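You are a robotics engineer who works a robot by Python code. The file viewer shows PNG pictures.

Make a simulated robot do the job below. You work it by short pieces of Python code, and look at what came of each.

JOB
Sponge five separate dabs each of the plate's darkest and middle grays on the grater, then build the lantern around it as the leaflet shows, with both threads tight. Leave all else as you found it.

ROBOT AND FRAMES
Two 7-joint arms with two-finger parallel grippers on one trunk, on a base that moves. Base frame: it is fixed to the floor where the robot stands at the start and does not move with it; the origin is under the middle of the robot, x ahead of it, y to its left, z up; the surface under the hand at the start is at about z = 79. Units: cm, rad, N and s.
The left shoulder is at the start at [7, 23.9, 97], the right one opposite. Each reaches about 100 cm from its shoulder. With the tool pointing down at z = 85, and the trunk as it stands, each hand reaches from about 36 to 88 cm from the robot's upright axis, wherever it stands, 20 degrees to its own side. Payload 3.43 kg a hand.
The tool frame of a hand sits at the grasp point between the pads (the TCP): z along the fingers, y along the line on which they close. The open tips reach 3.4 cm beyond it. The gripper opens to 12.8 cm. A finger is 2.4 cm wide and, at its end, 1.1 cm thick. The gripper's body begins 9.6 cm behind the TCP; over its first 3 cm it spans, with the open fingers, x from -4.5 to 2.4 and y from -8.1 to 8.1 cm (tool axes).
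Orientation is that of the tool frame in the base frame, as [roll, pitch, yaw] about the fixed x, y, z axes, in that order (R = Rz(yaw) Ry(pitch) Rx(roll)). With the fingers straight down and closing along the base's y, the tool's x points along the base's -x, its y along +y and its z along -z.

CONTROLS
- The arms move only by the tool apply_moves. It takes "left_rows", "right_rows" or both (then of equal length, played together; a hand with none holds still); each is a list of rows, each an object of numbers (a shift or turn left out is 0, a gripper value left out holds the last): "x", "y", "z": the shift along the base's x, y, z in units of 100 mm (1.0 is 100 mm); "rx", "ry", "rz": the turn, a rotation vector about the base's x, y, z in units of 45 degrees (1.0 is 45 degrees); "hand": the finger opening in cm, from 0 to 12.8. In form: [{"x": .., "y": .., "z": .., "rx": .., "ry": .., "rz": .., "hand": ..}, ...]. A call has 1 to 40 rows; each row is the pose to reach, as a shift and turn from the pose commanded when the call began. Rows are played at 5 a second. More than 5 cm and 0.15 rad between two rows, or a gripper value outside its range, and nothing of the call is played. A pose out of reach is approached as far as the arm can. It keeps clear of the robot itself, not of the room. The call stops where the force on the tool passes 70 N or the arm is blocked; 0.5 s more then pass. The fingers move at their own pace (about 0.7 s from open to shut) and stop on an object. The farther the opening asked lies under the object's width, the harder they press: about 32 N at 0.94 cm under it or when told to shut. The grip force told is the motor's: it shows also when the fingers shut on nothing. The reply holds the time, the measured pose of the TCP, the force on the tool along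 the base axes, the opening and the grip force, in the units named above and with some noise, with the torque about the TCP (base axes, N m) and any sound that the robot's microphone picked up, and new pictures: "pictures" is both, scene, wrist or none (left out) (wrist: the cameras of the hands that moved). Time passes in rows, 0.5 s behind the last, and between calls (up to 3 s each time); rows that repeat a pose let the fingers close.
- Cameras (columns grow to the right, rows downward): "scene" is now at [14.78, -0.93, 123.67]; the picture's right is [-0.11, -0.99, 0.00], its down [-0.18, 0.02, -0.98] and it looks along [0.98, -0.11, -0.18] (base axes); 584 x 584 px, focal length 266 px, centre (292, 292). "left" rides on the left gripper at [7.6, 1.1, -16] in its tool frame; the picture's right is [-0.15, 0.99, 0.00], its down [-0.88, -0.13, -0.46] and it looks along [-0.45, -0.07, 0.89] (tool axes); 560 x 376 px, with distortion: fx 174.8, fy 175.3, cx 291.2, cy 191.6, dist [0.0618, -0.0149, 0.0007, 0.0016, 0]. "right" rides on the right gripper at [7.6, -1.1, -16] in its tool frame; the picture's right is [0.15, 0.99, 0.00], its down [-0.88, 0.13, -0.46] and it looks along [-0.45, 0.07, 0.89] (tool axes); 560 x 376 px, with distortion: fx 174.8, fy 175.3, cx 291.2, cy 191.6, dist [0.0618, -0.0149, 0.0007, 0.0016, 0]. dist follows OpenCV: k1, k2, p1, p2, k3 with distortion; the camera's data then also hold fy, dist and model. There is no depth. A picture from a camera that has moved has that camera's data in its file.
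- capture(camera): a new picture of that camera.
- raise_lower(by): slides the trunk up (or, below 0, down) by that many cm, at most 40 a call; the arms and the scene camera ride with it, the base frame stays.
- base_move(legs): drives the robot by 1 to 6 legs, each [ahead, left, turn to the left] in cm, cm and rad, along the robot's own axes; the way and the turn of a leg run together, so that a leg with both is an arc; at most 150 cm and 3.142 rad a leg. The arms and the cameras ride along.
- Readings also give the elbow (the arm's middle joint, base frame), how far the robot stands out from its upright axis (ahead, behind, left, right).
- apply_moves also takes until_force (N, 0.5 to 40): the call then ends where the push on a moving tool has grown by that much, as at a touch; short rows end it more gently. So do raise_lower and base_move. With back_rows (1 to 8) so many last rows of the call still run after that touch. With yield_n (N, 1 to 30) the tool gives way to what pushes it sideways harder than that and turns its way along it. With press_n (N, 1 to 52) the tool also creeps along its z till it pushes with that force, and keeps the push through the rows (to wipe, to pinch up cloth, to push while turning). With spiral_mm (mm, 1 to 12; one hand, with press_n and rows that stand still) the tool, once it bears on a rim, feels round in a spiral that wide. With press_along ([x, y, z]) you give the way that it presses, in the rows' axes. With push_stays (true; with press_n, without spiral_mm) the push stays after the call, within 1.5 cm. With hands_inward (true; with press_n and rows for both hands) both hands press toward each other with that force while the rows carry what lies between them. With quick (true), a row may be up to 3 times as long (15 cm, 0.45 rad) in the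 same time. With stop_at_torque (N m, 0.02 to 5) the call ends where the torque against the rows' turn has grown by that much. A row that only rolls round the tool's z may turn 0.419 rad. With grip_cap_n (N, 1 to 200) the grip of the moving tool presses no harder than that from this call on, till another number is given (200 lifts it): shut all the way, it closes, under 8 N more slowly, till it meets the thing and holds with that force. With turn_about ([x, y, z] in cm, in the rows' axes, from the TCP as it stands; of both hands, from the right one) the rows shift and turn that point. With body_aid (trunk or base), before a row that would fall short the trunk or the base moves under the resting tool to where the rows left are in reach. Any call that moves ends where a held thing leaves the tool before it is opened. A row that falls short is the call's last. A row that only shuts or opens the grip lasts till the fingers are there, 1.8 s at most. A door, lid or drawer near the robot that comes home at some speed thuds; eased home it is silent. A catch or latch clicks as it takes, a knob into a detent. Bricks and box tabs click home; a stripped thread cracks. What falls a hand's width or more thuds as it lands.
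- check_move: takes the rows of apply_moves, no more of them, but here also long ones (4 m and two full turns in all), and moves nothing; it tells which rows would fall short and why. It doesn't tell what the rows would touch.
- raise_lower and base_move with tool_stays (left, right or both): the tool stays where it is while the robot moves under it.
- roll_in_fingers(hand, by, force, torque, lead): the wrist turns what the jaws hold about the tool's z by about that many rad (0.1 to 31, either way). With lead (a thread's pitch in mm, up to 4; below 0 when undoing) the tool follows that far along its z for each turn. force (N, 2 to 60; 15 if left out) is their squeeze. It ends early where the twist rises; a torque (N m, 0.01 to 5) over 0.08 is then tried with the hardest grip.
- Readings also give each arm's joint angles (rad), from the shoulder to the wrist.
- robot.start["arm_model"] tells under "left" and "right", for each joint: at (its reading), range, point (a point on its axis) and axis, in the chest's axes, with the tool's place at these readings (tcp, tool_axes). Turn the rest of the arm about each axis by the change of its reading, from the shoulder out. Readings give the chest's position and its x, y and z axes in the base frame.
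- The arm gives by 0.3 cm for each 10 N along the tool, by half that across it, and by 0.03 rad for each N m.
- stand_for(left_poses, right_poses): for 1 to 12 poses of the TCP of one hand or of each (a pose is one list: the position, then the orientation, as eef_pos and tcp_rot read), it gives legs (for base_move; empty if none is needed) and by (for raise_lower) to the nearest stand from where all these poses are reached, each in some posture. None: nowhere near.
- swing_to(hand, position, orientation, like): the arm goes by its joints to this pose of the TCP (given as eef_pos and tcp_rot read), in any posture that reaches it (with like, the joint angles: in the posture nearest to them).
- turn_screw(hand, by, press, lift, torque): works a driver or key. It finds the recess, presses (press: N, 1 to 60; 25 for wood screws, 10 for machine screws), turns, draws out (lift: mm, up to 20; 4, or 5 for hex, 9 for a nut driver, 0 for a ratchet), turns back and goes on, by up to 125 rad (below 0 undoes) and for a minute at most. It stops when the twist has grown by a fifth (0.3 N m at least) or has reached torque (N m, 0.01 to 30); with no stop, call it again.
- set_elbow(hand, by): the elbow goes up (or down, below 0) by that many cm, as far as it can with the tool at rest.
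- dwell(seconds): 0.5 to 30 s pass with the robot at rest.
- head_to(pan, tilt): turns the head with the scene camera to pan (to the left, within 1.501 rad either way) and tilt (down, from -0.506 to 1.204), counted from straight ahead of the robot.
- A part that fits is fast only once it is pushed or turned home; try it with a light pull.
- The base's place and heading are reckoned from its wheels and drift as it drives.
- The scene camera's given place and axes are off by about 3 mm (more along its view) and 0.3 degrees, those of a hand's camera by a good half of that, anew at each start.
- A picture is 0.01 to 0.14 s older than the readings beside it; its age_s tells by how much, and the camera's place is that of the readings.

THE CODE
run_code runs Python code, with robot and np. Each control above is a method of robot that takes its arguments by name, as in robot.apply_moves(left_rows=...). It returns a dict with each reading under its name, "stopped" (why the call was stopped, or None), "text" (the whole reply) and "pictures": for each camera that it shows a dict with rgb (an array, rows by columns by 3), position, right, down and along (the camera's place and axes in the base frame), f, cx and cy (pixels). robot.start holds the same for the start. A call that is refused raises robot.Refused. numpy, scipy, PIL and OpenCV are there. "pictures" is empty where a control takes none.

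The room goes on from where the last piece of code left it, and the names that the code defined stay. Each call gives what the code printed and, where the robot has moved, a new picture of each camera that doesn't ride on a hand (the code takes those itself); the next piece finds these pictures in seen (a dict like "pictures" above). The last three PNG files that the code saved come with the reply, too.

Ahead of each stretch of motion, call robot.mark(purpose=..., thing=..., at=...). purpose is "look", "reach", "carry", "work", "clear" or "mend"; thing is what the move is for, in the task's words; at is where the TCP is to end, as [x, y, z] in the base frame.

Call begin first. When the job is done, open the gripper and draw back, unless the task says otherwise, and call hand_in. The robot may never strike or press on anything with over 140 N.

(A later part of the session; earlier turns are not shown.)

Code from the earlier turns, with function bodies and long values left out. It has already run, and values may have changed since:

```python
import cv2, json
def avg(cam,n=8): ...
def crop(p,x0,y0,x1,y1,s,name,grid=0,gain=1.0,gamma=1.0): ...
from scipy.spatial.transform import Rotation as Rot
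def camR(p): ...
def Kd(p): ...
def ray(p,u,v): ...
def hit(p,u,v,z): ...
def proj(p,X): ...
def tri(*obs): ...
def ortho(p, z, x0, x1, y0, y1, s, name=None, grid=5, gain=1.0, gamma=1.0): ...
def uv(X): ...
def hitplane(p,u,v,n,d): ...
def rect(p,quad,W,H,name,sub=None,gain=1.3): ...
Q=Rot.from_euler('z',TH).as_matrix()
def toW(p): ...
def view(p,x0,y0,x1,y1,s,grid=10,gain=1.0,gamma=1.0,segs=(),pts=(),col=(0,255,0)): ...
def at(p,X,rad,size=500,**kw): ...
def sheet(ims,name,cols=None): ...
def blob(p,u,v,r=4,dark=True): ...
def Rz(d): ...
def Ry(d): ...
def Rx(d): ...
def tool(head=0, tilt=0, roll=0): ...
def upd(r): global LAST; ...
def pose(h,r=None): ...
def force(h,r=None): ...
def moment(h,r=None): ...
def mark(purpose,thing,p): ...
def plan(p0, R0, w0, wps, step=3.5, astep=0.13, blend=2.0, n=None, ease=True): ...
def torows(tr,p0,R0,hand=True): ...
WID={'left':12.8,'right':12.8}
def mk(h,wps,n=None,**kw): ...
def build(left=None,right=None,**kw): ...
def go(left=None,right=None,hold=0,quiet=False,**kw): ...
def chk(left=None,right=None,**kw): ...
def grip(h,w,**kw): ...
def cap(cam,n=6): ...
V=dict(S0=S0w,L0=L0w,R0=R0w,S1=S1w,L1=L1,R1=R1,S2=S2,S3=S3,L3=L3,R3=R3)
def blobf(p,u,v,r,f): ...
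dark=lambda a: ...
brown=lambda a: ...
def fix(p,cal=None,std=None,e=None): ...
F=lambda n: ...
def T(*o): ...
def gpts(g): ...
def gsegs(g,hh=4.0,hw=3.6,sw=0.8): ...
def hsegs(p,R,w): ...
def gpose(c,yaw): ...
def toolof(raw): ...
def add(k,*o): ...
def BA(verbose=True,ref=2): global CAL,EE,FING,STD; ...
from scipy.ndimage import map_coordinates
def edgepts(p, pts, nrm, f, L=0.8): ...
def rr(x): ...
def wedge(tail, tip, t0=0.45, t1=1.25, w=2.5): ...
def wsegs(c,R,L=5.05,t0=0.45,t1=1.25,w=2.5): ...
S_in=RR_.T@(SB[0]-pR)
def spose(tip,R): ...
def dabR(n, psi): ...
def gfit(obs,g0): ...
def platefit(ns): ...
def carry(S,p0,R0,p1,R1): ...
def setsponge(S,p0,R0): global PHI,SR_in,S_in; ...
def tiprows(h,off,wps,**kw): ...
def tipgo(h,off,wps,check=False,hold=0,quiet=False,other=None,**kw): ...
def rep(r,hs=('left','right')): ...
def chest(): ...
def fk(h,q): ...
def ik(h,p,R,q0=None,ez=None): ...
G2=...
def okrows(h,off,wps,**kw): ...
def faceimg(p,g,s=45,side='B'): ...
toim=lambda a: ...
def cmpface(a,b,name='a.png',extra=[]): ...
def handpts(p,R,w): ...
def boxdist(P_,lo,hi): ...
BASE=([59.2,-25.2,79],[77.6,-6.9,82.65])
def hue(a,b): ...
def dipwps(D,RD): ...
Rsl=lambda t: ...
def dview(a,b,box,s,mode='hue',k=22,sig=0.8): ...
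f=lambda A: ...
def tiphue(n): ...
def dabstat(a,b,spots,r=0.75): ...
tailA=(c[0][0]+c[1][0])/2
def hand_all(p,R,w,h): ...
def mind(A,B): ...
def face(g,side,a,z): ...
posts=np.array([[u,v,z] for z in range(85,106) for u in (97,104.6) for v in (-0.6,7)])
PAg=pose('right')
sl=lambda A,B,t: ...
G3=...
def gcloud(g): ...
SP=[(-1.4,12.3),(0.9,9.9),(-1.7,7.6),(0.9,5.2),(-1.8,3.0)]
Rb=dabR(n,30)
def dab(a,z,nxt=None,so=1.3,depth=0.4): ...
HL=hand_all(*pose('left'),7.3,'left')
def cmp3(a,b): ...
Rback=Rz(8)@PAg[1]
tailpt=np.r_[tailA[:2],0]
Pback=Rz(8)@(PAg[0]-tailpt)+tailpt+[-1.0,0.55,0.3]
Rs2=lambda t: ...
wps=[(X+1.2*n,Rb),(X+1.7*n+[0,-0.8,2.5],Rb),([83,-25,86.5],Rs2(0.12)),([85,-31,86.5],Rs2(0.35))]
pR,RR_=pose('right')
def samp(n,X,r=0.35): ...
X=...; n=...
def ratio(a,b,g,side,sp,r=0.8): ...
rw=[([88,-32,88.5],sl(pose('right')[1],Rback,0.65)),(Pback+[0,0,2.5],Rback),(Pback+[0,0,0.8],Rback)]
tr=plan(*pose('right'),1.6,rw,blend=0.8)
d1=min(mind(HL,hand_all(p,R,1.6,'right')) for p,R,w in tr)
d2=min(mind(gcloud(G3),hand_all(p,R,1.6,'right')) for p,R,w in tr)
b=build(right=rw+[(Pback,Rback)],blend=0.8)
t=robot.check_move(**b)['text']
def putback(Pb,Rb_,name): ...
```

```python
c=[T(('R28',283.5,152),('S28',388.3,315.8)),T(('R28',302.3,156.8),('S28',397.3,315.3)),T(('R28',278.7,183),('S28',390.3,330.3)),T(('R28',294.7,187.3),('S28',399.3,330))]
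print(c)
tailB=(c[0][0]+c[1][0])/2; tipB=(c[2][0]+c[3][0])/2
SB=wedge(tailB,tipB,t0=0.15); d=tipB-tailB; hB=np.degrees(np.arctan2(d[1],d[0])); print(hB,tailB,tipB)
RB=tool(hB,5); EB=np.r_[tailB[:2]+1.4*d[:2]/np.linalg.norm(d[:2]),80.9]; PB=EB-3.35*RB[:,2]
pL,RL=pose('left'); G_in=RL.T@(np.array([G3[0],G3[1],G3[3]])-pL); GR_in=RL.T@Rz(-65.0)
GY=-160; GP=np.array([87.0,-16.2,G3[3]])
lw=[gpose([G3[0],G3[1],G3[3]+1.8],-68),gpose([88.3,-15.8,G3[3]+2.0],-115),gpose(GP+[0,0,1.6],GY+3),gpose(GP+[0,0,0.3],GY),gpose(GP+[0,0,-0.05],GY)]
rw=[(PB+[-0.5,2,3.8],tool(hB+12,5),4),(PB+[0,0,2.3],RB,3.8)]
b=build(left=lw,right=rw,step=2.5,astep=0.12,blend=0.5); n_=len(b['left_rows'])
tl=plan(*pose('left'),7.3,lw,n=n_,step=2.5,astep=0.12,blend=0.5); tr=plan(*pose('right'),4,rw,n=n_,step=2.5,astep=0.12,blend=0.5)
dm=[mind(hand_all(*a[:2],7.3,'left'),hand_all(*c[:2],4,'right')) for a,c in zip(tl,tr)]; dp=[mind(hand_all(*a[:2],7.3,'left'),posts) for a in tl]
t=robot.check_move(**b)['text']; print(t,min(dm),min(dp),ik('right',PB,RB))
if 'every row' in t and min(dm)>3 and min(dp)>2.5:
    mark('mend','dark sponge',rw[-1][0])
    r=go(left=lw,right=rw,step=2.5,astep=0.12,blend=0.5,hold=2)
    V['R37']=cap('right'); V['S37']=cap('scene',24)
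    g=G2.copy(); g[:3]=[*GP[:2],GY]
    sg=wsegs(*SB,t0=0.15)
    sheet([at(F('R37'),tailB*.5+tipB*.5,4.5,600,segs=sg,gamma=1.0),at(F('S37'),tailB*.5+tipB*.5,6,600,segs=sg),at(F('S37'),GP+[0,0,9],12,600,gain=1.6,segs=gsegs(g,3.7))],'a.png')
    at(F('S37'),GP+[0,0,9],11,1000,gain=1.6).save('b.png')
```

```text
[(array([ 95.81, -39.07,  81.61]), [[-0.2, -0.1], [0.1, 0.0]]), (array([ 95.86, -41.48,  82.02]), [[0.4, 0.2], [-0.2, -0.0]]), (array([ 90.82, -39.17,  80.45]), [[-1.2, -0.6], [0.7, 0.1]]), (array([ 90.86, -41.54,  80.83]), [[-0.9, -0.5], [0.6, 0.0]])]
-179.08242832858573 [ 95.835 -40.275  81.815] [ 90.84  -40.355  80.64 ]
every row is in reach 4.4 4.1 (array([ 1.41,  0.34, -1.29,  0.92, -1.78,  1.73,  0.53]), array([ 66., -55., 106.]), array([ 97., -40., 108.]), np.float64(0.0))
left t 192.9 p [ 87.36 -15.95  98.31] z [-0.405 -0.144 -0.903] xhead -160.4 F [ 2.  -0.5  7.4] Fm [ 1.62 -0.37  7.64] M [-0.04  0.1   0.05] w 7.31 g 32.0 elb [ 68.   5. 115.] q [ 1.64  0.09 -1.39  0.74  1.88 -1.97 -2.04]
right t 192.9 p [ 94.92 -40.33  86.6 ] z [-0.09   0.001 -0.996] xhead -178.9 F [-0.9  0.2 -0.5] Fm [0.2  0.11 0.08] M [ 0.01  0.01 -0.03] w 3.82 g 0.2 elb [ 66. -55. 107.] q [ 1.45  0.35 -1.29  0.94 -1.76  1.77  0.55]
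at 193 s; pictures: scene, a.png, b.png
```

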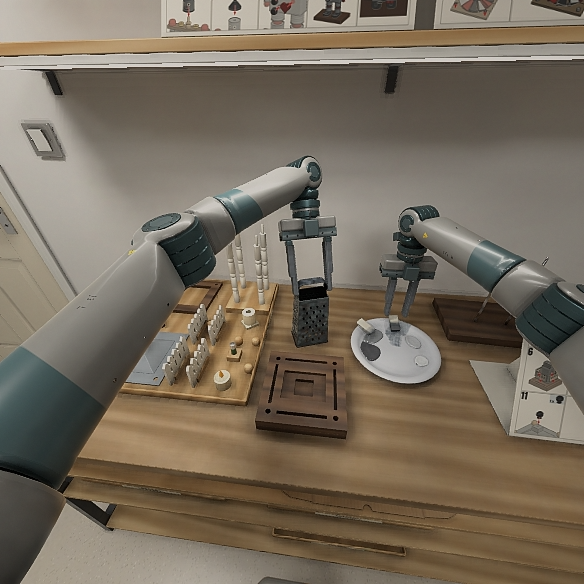

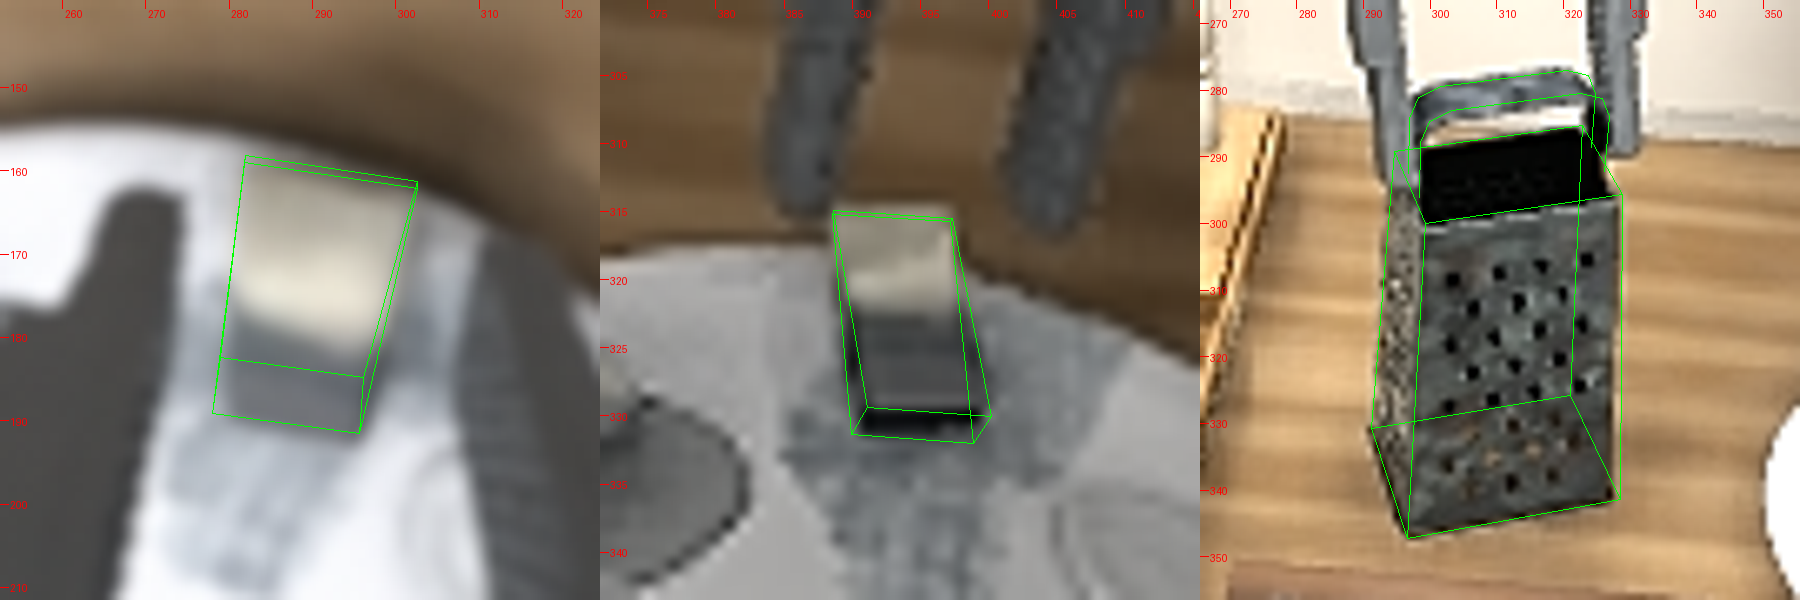

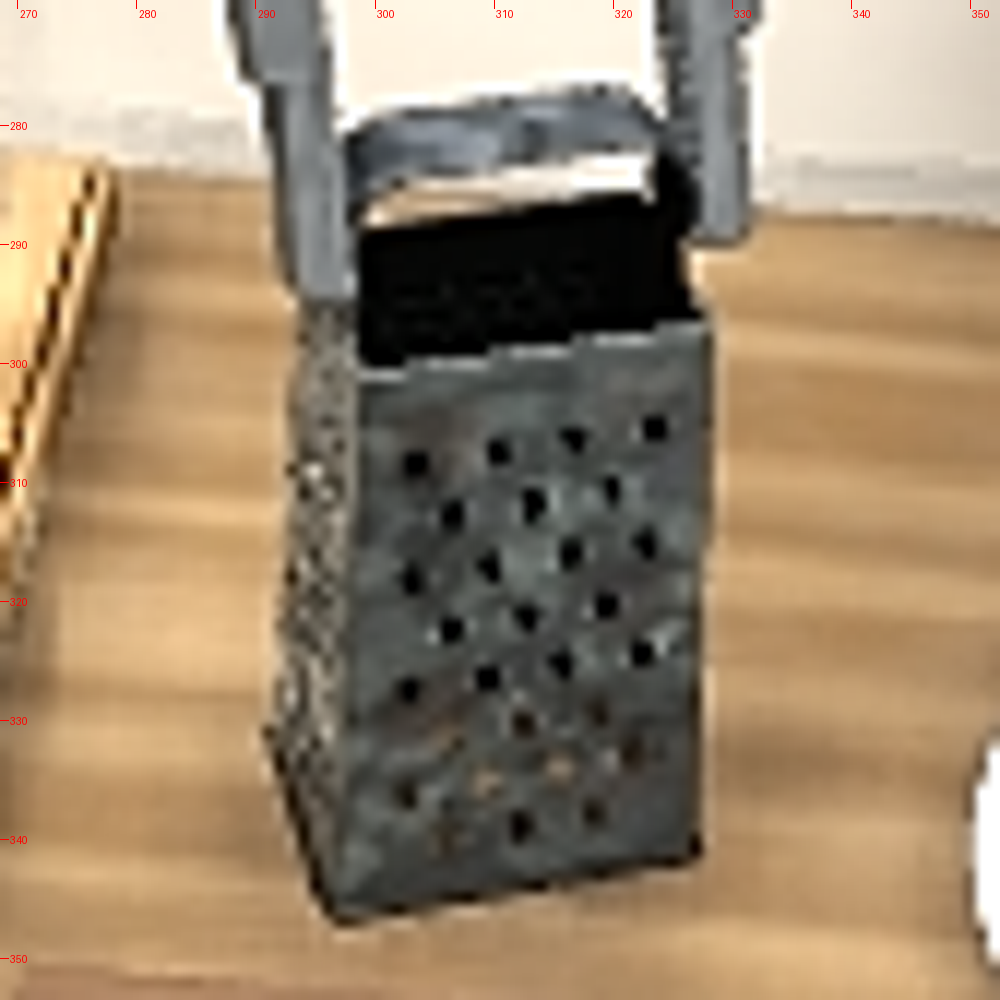

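```python
G4=gfit([('S37','FRb',290.5,331.2),('S37','BRb',296.5,347.5),('S37','BLb',327.7,341.6),('S37','BRt',298.7,300.4),('S37','BLt',328.4,296.2)],g); print(G4)
EB[2]=80.86; PB=EB-3.35*RB[:,2]+0.07*RB[:,1]
mark('mend','dark sponge',PB)
p0,R0_=pose('right')
tr=[(PB+[0,0,z],RB,w) for z,w in [(1.6,3.8),(0.8,3.6),(0.25,3.5),(0,3.4),(0,3.0),(0,2.5),(0,2.05),(0,2.05)]]
r=upd(robot.apply_moves(right_rows=torows(tr,p0,R0_),grip_cap_n=8)); rep(r,'right')
PBg2=pose('right')
r=upd(robot.apply_moves(right_rows=[{'z':0.015},{'z':0.03,'hand':1.6},{'z':0.06,'hand':1.6},{'z':0.12},{'z':0.22},{'z':0.3}])); rep(r,'right'); WID['right']=1.6
setsponge(SB,*PBg2)
V['R38']=cap('right'); V['S38']=cap('scene'); platefit(['S38','R38'])
pR,RR_=pose('right'); tip=pR+RR_@S_in; sg=wsegs(tip,RR_@SR_in,t0=0.15)
sheet([at(F('R38'),tip-2*RR_@SR_in[:,2],4.5,600,segs=sg,gamma=0.9),at(F('S38'),tip,6,600,segs=sg),ortho(F('S38'),79.45,77,91,-41,-27,42,grid=2)],'a.png')
```

```text
rms 0.1954470360729043
[  86.85   -16.049 -159.428   79.09    15.336    9.136    6.53     7.543    4.656]
right t 195.3 p [ 94.53 -40.37  84.14] z [-0.089 -0.004 -0.996] xhead -179.0 F [-1.3  0.4  0.4] Fm [0.18 0.13 0.55] M [0.02 0.02 0.  ] w 2.07 g 0.6 elb [ 66. -55. 106.] q [ 1.42  0.36 -1.3   0.96 -1.77  1.74  0.56]
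right t 197.8 p [ 94.58 -40.32  87.1 ] z [-0.083 -0.005 -0.997] xhead -179.0 F [-0.1 -0.4  0. ]  M [-0.01 -0.01  0.02] w 1.93 g 1.0 elb [ 66. -56. 107.] q [ 1.46  0.36 -1.29  0.96 -1.76  1.78  0.56]
[-3.168  0.     4.407] 65.54805627484538
plate [ 84.41  -38.471  80.595  -0.005  -0.001] 0.03540941633671757
at 198 s; pictures: scene, a.png
```

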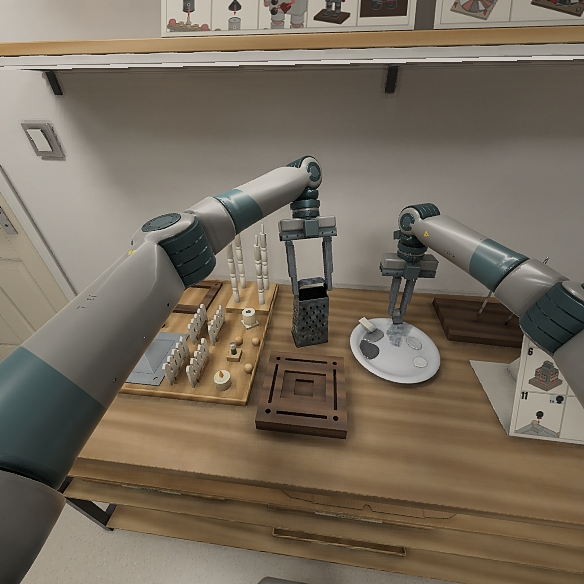

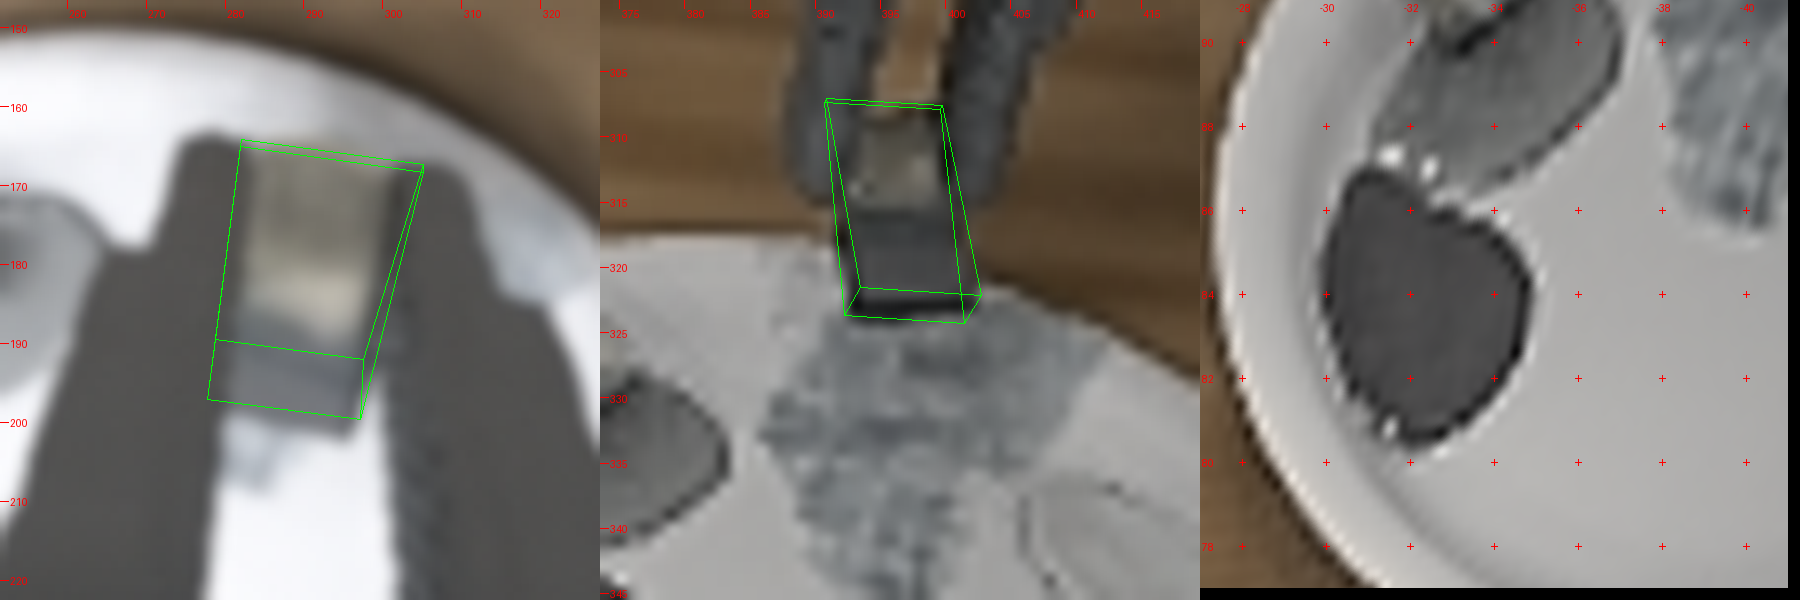

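```python
DIP=np.array([83.4,-32.5,79.45]); RD=tool(33,63,180)
Rc=pose('right')[1]
wps=[([87.5,-37,84],sl(Rc,RD,0.5)),(DIP+[0,0,2.4],RD),(DIP+[0,0,1.2],RD)]
tr=plan(tip,Rc,1.6,wps,blend=0.5); HL=hand_all(*pose('left'),7.3,'left')
print(min(mind(HL,hand_all(*spose(p,R),1.5,'right')) for p,R,w in tr),hand_all(*spose(DIP-[0,0,1],RD),1.5,'right')[:,2].min(),boxdist(hand_all(*spose(DIP-[0,0,1],RD),1.5,'right'),*BASE),ik('right',*spose(DIP,RD)))
if okrows('right',S_in,wps+[(DIP+[0,0,-0.9],RD)],blend=0.5):
    mark('mend','darkest gray',spose(DIP+[0,0,-0.9],RD)[0])
    r=tipgo('right',S_in,wps,blend=0.5)
    V['R39a']=cap('right'); V['S39']=cap('scene',24)
    r=tipgo('right',S_in,[(DIP+[0,0,-0.95],RD)],step=0.45,hold=5)
    V['R39']=cap('right')
    sheet([view(F(n),270,155,315,215,6,gamma=0.6).resize((360,480)) for n in ('R39a','R39')],'c.png')
```

```text
9.6 80.68305677741382 7.014727030235685 (array([ 0.7 ,  0.84, -0.94,  2.19, -2.71,  0.88,  0.71]), array([ 47., -74.,  89.]), array([ 64., -45.,  95.]), np.float64(0.0))
right t 200.9 p [ 81.2  -33.9   85.48] z [ 0.747  0.483 -0.457] xhead -147.9 F [-0.  -0.5 -0.4]  M [ 0.01 -0.01  0.02] w 1.62 g 1.0 elb [ 48. -75.  93.] q [ 0.86  0.9  -1.13  2.22 -2.75  0.85  0.88]
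right t 210.2 p [ 81.4  -33.87  83.37] z [ 0.751  0.484 -0.45 ] xhead -146.7 F [-0.3 -0.1  1.5] Fm [0.22 0.03 1.57] M [ 0.01 -0.   -0.03] w 1.63 g 0.9 elb [ 48. -75.  93.] q [ 0.82  0.9  -1.15  2.18 -2.82  0.8   0.88]
at 210 s; pictures: scene, c.png
```

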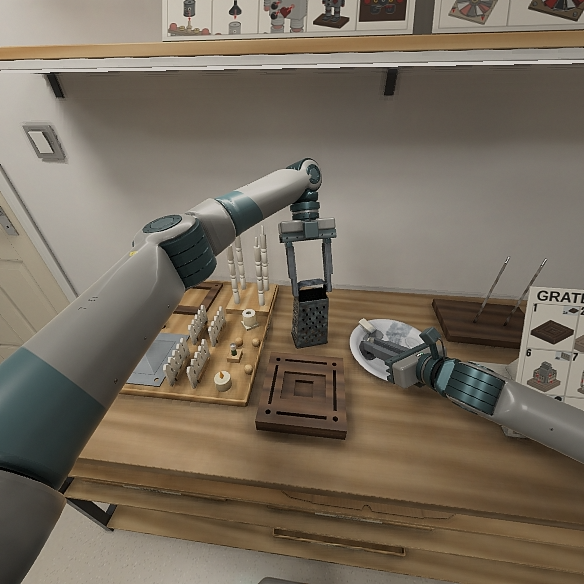

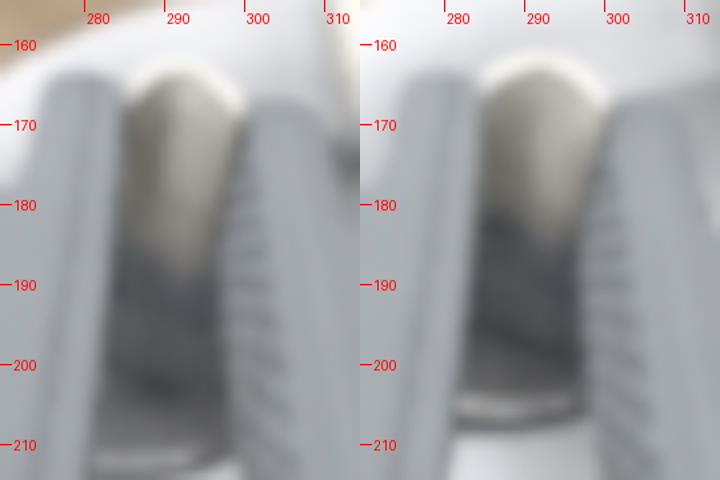

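```python
RD=tool(33,61,180)
pR,RR_=pose('right'); tip=pR+RR_@S_in
r=tipgo('right',S_in,[(tip+[0,0,-0.35],RD)],step=0.2,astep=0.02,hold=4)
V['R40']=cap('right'); V['S40']=cap('scene')
r=tipgo('right',S_in,[(DIP+[0,0,1.3],RD)],step=0.45)
V['R40b']=cap('right'); V['S40b']=cap('scene',24)
sheet([view(F(n),270,155,315,215,6,gamma=0.6).resize((360,480)) for n in ('R39a','R39','R40','R40b')]+[view(F(n),355,325,391,365,10,gain=1.6) for n in ('S39','S40','S40b')],'c.png',4)
```

```text
right t 211.9 p [ 81.54 -33.81  83.14] z [ 0.735  0.478 -0.481] xhead -147.0 F [ 0.9 -0.1  3.1] Fm [0.83 0.15 2.33] M [ 0.08 -0.05  0.  ] w 1.63 g 1.2 elb [ 48. -75.  93.] q [ 0.85  0.89 -1.16  2.17 -2.76  0.83  0.86]
right t 213.9 p [ 81.47 -33.75  85.51] z [ 0.729  0.478 -0.49 ] xhead -147.6 F [ 0.5 -0.3  0.5]  M [-0.04  0.03 -0.02] w 1.62 g 0.6 elb [ 49. -75.  94.] q [ 0.9   0.89 -1.15  2.2  -2.69  0.87  0.85]
at 218 s; pictures: scene, c.png
```

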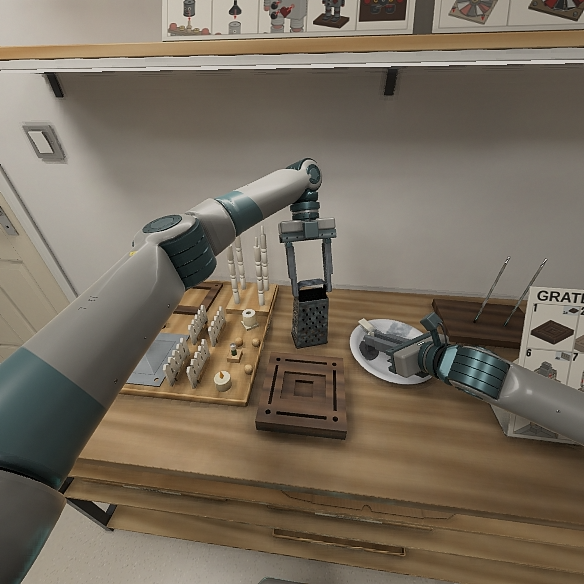

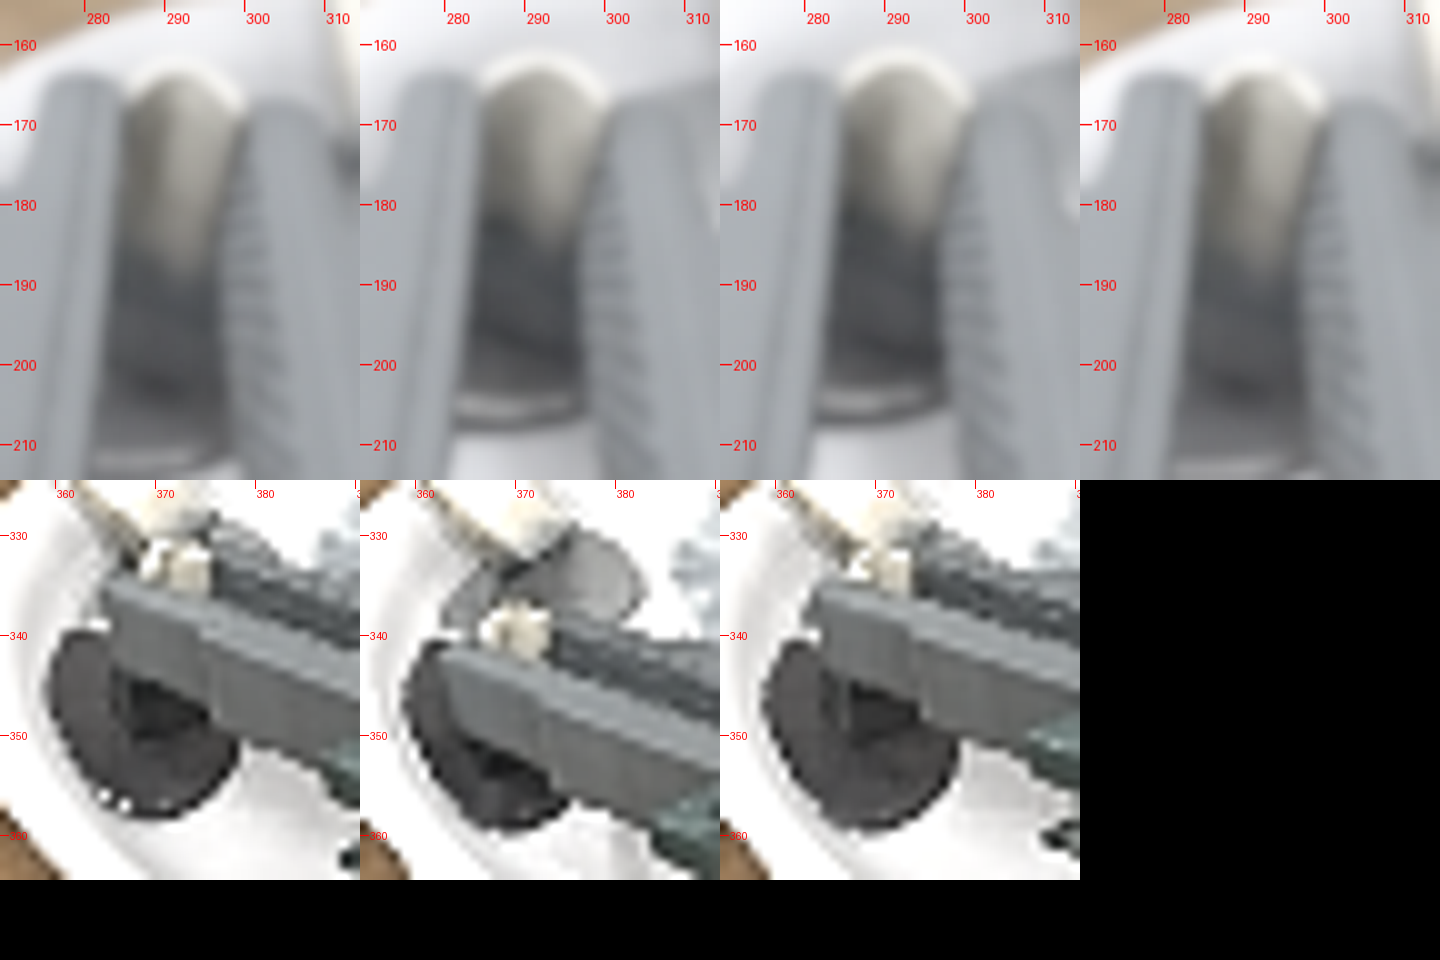

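```python
PHI=63.5
SP=[(2.2,13.25),(2.35,7.95),(2.3,2.95)]
X,n=face(G4,'B',*SP[0]); Rb=dabR(n,28)
def dab(a,z,nxt=None,so=1.3,depth=0.4):
    X,n=face(G4,'B',a,z)
    r=tipgo('right',S_in,[(X-depth*n,Rb)],step=0.6,hold=2,quiet=True)
    print('dab',a,z,'F.n %.2f'%((Q.T@np.array(r['right_mean force']))@n),r['stopped'])
    if nxt is not None:
        r=tipgo('right',S_in,[(X+so*n,Rb),(face(G4,'B',*nxt)[0]+so*n,Rb)],step=1.4,blend=0.25,quiet=True)
    return r
wps=[([82.3,-31.5,86],Rsl(0.2)),([80.5,-24,91],Rsl(0.85)),(X+2.2*n,Rb),(X+1.2*n,Rb)]
pR,RR_=pose('right'); tr=plan(pR+RR_@S_in,RR_,1.6,wps,blend=0.8)
d1=min(mind(HL,hand_all(*spose(p,R),1.6,'right')) for p,R,w in tr); d2=min(mind(gcloud(G4),hand_all(*spose(p,R),1.6,'right')) for p,R,w in tr)
print(d1,d2,[(mind(HL,hand_all(*spose(face(G4,'B',*s)[0]-0.4*n,Rb),1.6,'right')),round(float(boxdist(hand_all(*spose(face(G4,'B',*s)[0]+1.3*n,Rb),1.6,'right'),*BASE)),1)) for s in SP])
if okrows('right',S_in,wps,blend=0.8) and d1>1.8 and d2>1.5:
    mark('mend','dark dabs on the grater',spose(X,Rb)[0])
    r=tipgo('right',S_in,wps,blend=0.8)
    V['R41']=cap('right'); V['S41']=cap('scene')
    pR,RR_=pose('right'); tip=pR+RR_@S_in; sg=wsegs(tip,RR_@SR_in,t0=0.15)
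    sheet([at(F('R41'),tip,7,750,segs=sg,gamma=0.7),at(F('S41'),tip,7,750,segs=sg,gain=1.5)],'a.png')
```

```text
4.9 3.4 [(3.5, 8.7), (5.5, 3.9), (4.8, 1.0)]
right t 226.5 p [ 80.2  -22.14  95.04] z [ 0.229  0.533 -0.814] xhead 7.8 F [0.3 0.3 0.4]  M [-0.03 -0.03 -0.03] w 1.62 g 0.5 elb [ 61. -65. 122.] q [ 1.9   0.59 -1.92  1.91 -1.44  0.71 -2.09]
at 228 s; pictures: scene, a.png
```

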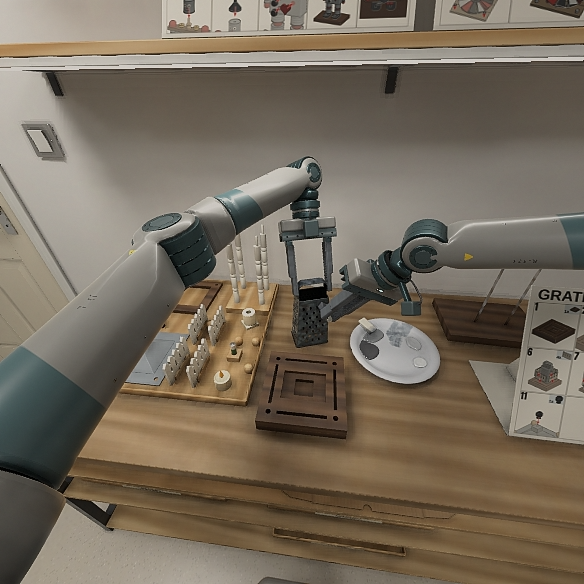

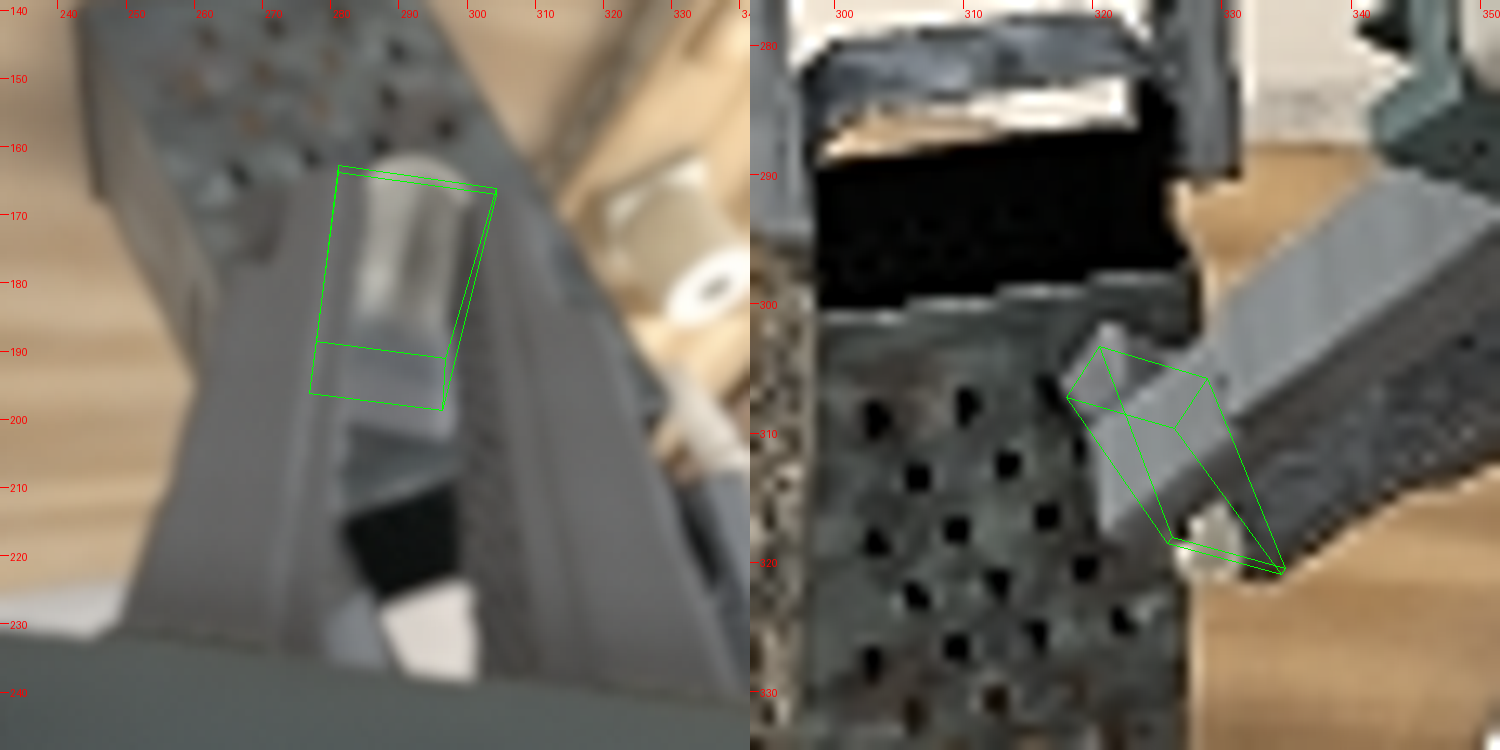

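```python
SP=[(2.15,13.1),(2.3,7.8),(2.25,2.85)]
dab(*SP[0],SP[1],depth=0.38); dab(*SP[1],SP[2],depth=0.38); dab(*SP[2],depth=0.38)
X,n=face(G4,'B',*SP[2])
Rback=Rz(4)@PBg2[1]; tailpt=np.r_[tailB[:2],0]
Pback=Rz(4)@(PBg2[0]-tailpt)+tailpt+[-0.3,0.1,0.3]
Rs2=lambda t:sl(Rb,Rback,t)
print(np.degrees(Rot.from_matrix(Rback@Rb.T).as_rotvec()))
wps=[(X+1.2*n,Rb),(X+1.7*n+[0,-0.8,2.5],Rb),([82,-27,86.5],Rsl(0.85)),([84,-34,87],Rsl(0.65))]
pR,RR_=pose('right'); tr=plan(pR+RR_@S_in,RR_,1.6,wps,blend=0.3,step=2.5)
print(min(mind(HL,hand_all(*spose(p,R),1.6,'right')) for p,R,w in tr),min(mind(gcloud(G4),hand_all(*spose(p,R),1.6,'right')) for p,R,w in tr),min(boxdist(hand_all(*spose(p,R),1.6,'right'),*BASE) for p,R,w in tr))
if okrows('right',S_in,wps,blend=0.3,step=2.5):
    mark('carry','dark sponge',spose(*wps[-1])[0])
    r=tipgo('right',S_in,wps,blend=0.3,step=2.5)
    V['S42']=cap('scene',24)
    A,B,C=faceimg(F('S14'),G2),faceimg(F('S42'),G4),faceimg(F('S40b'),G4); bl=lambda a:cv2.GaussianBlur(a,(0,0),7)
    sheet([toim(2*B),toim(128+10*bl(B-A)),toim(128+10*bl(B-C)),toim(128+22*bl((B-A)[...,0]-(B-A)[...,1])).convert('RGB')],'a.png')
```

```text
dab 2.15 13.1 F.n 1.76 None
dab 2.3 7.8 F.n 1.04 None
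dab 2.25 2.85 F.n 0.57 None
[-16.333 -45.045 164.189]
6.1 3.2 1.3036921506816144
right t 243.0 p [ 80.06 -35.37  90.37] z [ 0.343  0.7   -0.626] xhead -34.0 F [0.3 0.5 0. ]  M [0.   0.   0.01] w 1.62 g 0.7 elb [ 52. -77. 114.] q [ 1.71  0.99 -1.93  2.   -1.4   0.44 -1.6 ]
at 246 s; pictures: scene, a.png
```

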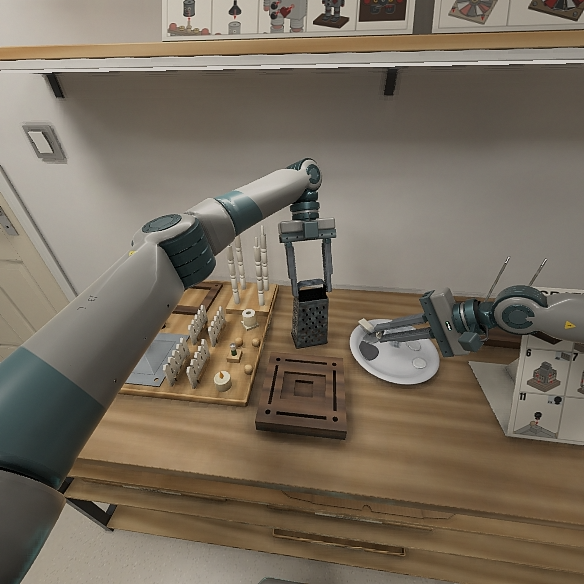

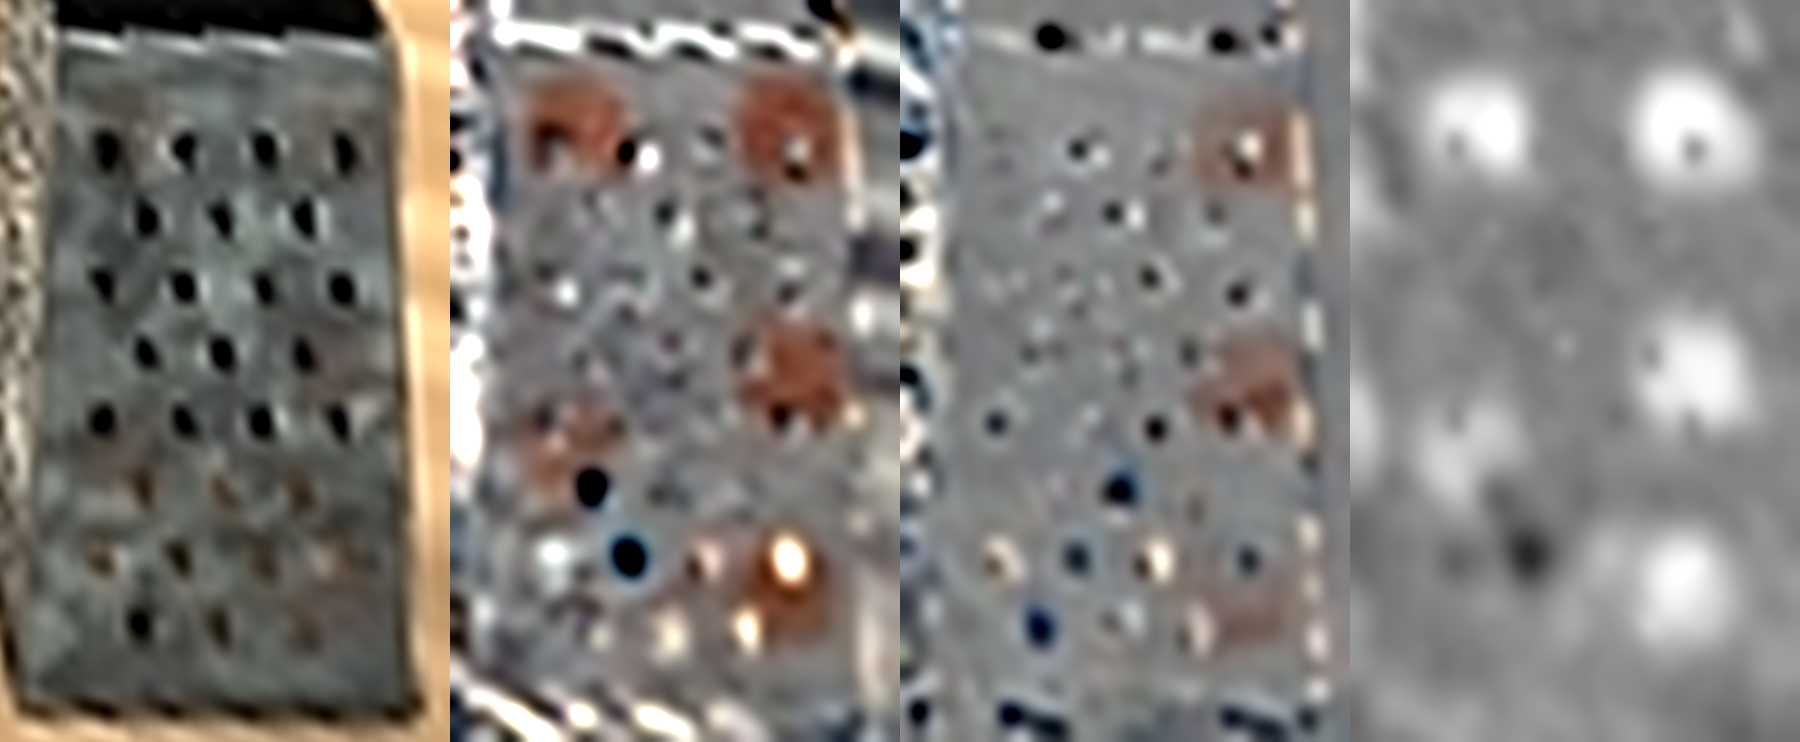

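```python
Rc=pose('right')[1]
rw=[([90,-39,90],sl(Rc,Rback,0.72)),(Pback+[0,0,2.5],Rback),(Pback+[0,0,0.8],Rback)]
tr=plan(*pose('right'),1.6,rw,blend=0.8)
d1=min(mind(HL,hand_all(p,R,1.6,'right')) for p,R,w in tr); print(d1,min((p+R@S_in)[2] for p,R,w in tr),np.degrees(Rot.from_matrix(Rback@Rc.T).as_rotvec()))
b=build(right=rw+[(Pback,Rback)],blend=0.8); t=robot.check_move(**b)['text']; print(t)
if 'every row' in t and d1>2:
    mark('carry','dark sponge',Pback)
    r=go(right=rw,blend=0.8)
    putback(Pback,Rback,'dark sponge')
    V['R43']=cap('right'); V['S43']=cap('scene'); platefit(['S43','R43'])
sheet([at(F(n),[91,-37,81],8,450) for n in ('S3','S43')],'c.png')
sheet([at(F(n),[87.5,0,81.5],5,450) for n in ('S0','S1','S3','L1','R1','R3','R22','R41')],'a.png',4)
sheet([at(F(n),[70.5,2,81.5],9,600) for n in ('S0','S3','L0','L1','L3','R3')],'b.png',3)
```

```text
6.7 81.13184168586076 [  -0.903   66.588 -126.801]
every row is in reach
right t 254.2 p [ 94.29 -40.29  85.28] z [-0.083 -0.014 -0.996] xhead -175.2 F [ 0.5 -0.5  0.8]  M [-0.03 -0.03  0.01] w 1.62 g 1.1 elb [ 67. -56. 115.] q [ 1.71  0.35 -1.97  0.98 -1.23  1.43  0.49]
right t 257.2 p [ 94.09 -40.51  87.34] z [-0.095 -0.013 -0.995] xhead -174.7 F [-0.1 -0.1  0.3]  M [-0.   -0.01  0.03] w 3.93 g 0.1 elb [ 66. -55. 117.] q [ 1.73  0.35 -1.96  0.98 -1.22  1.47  0.47]
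plate [ 84.365 -38.462  80.537  -0.002   0.001] 0.04025579756104847
at 257 s; pictures: scene, c.png, a.png, b.png
```

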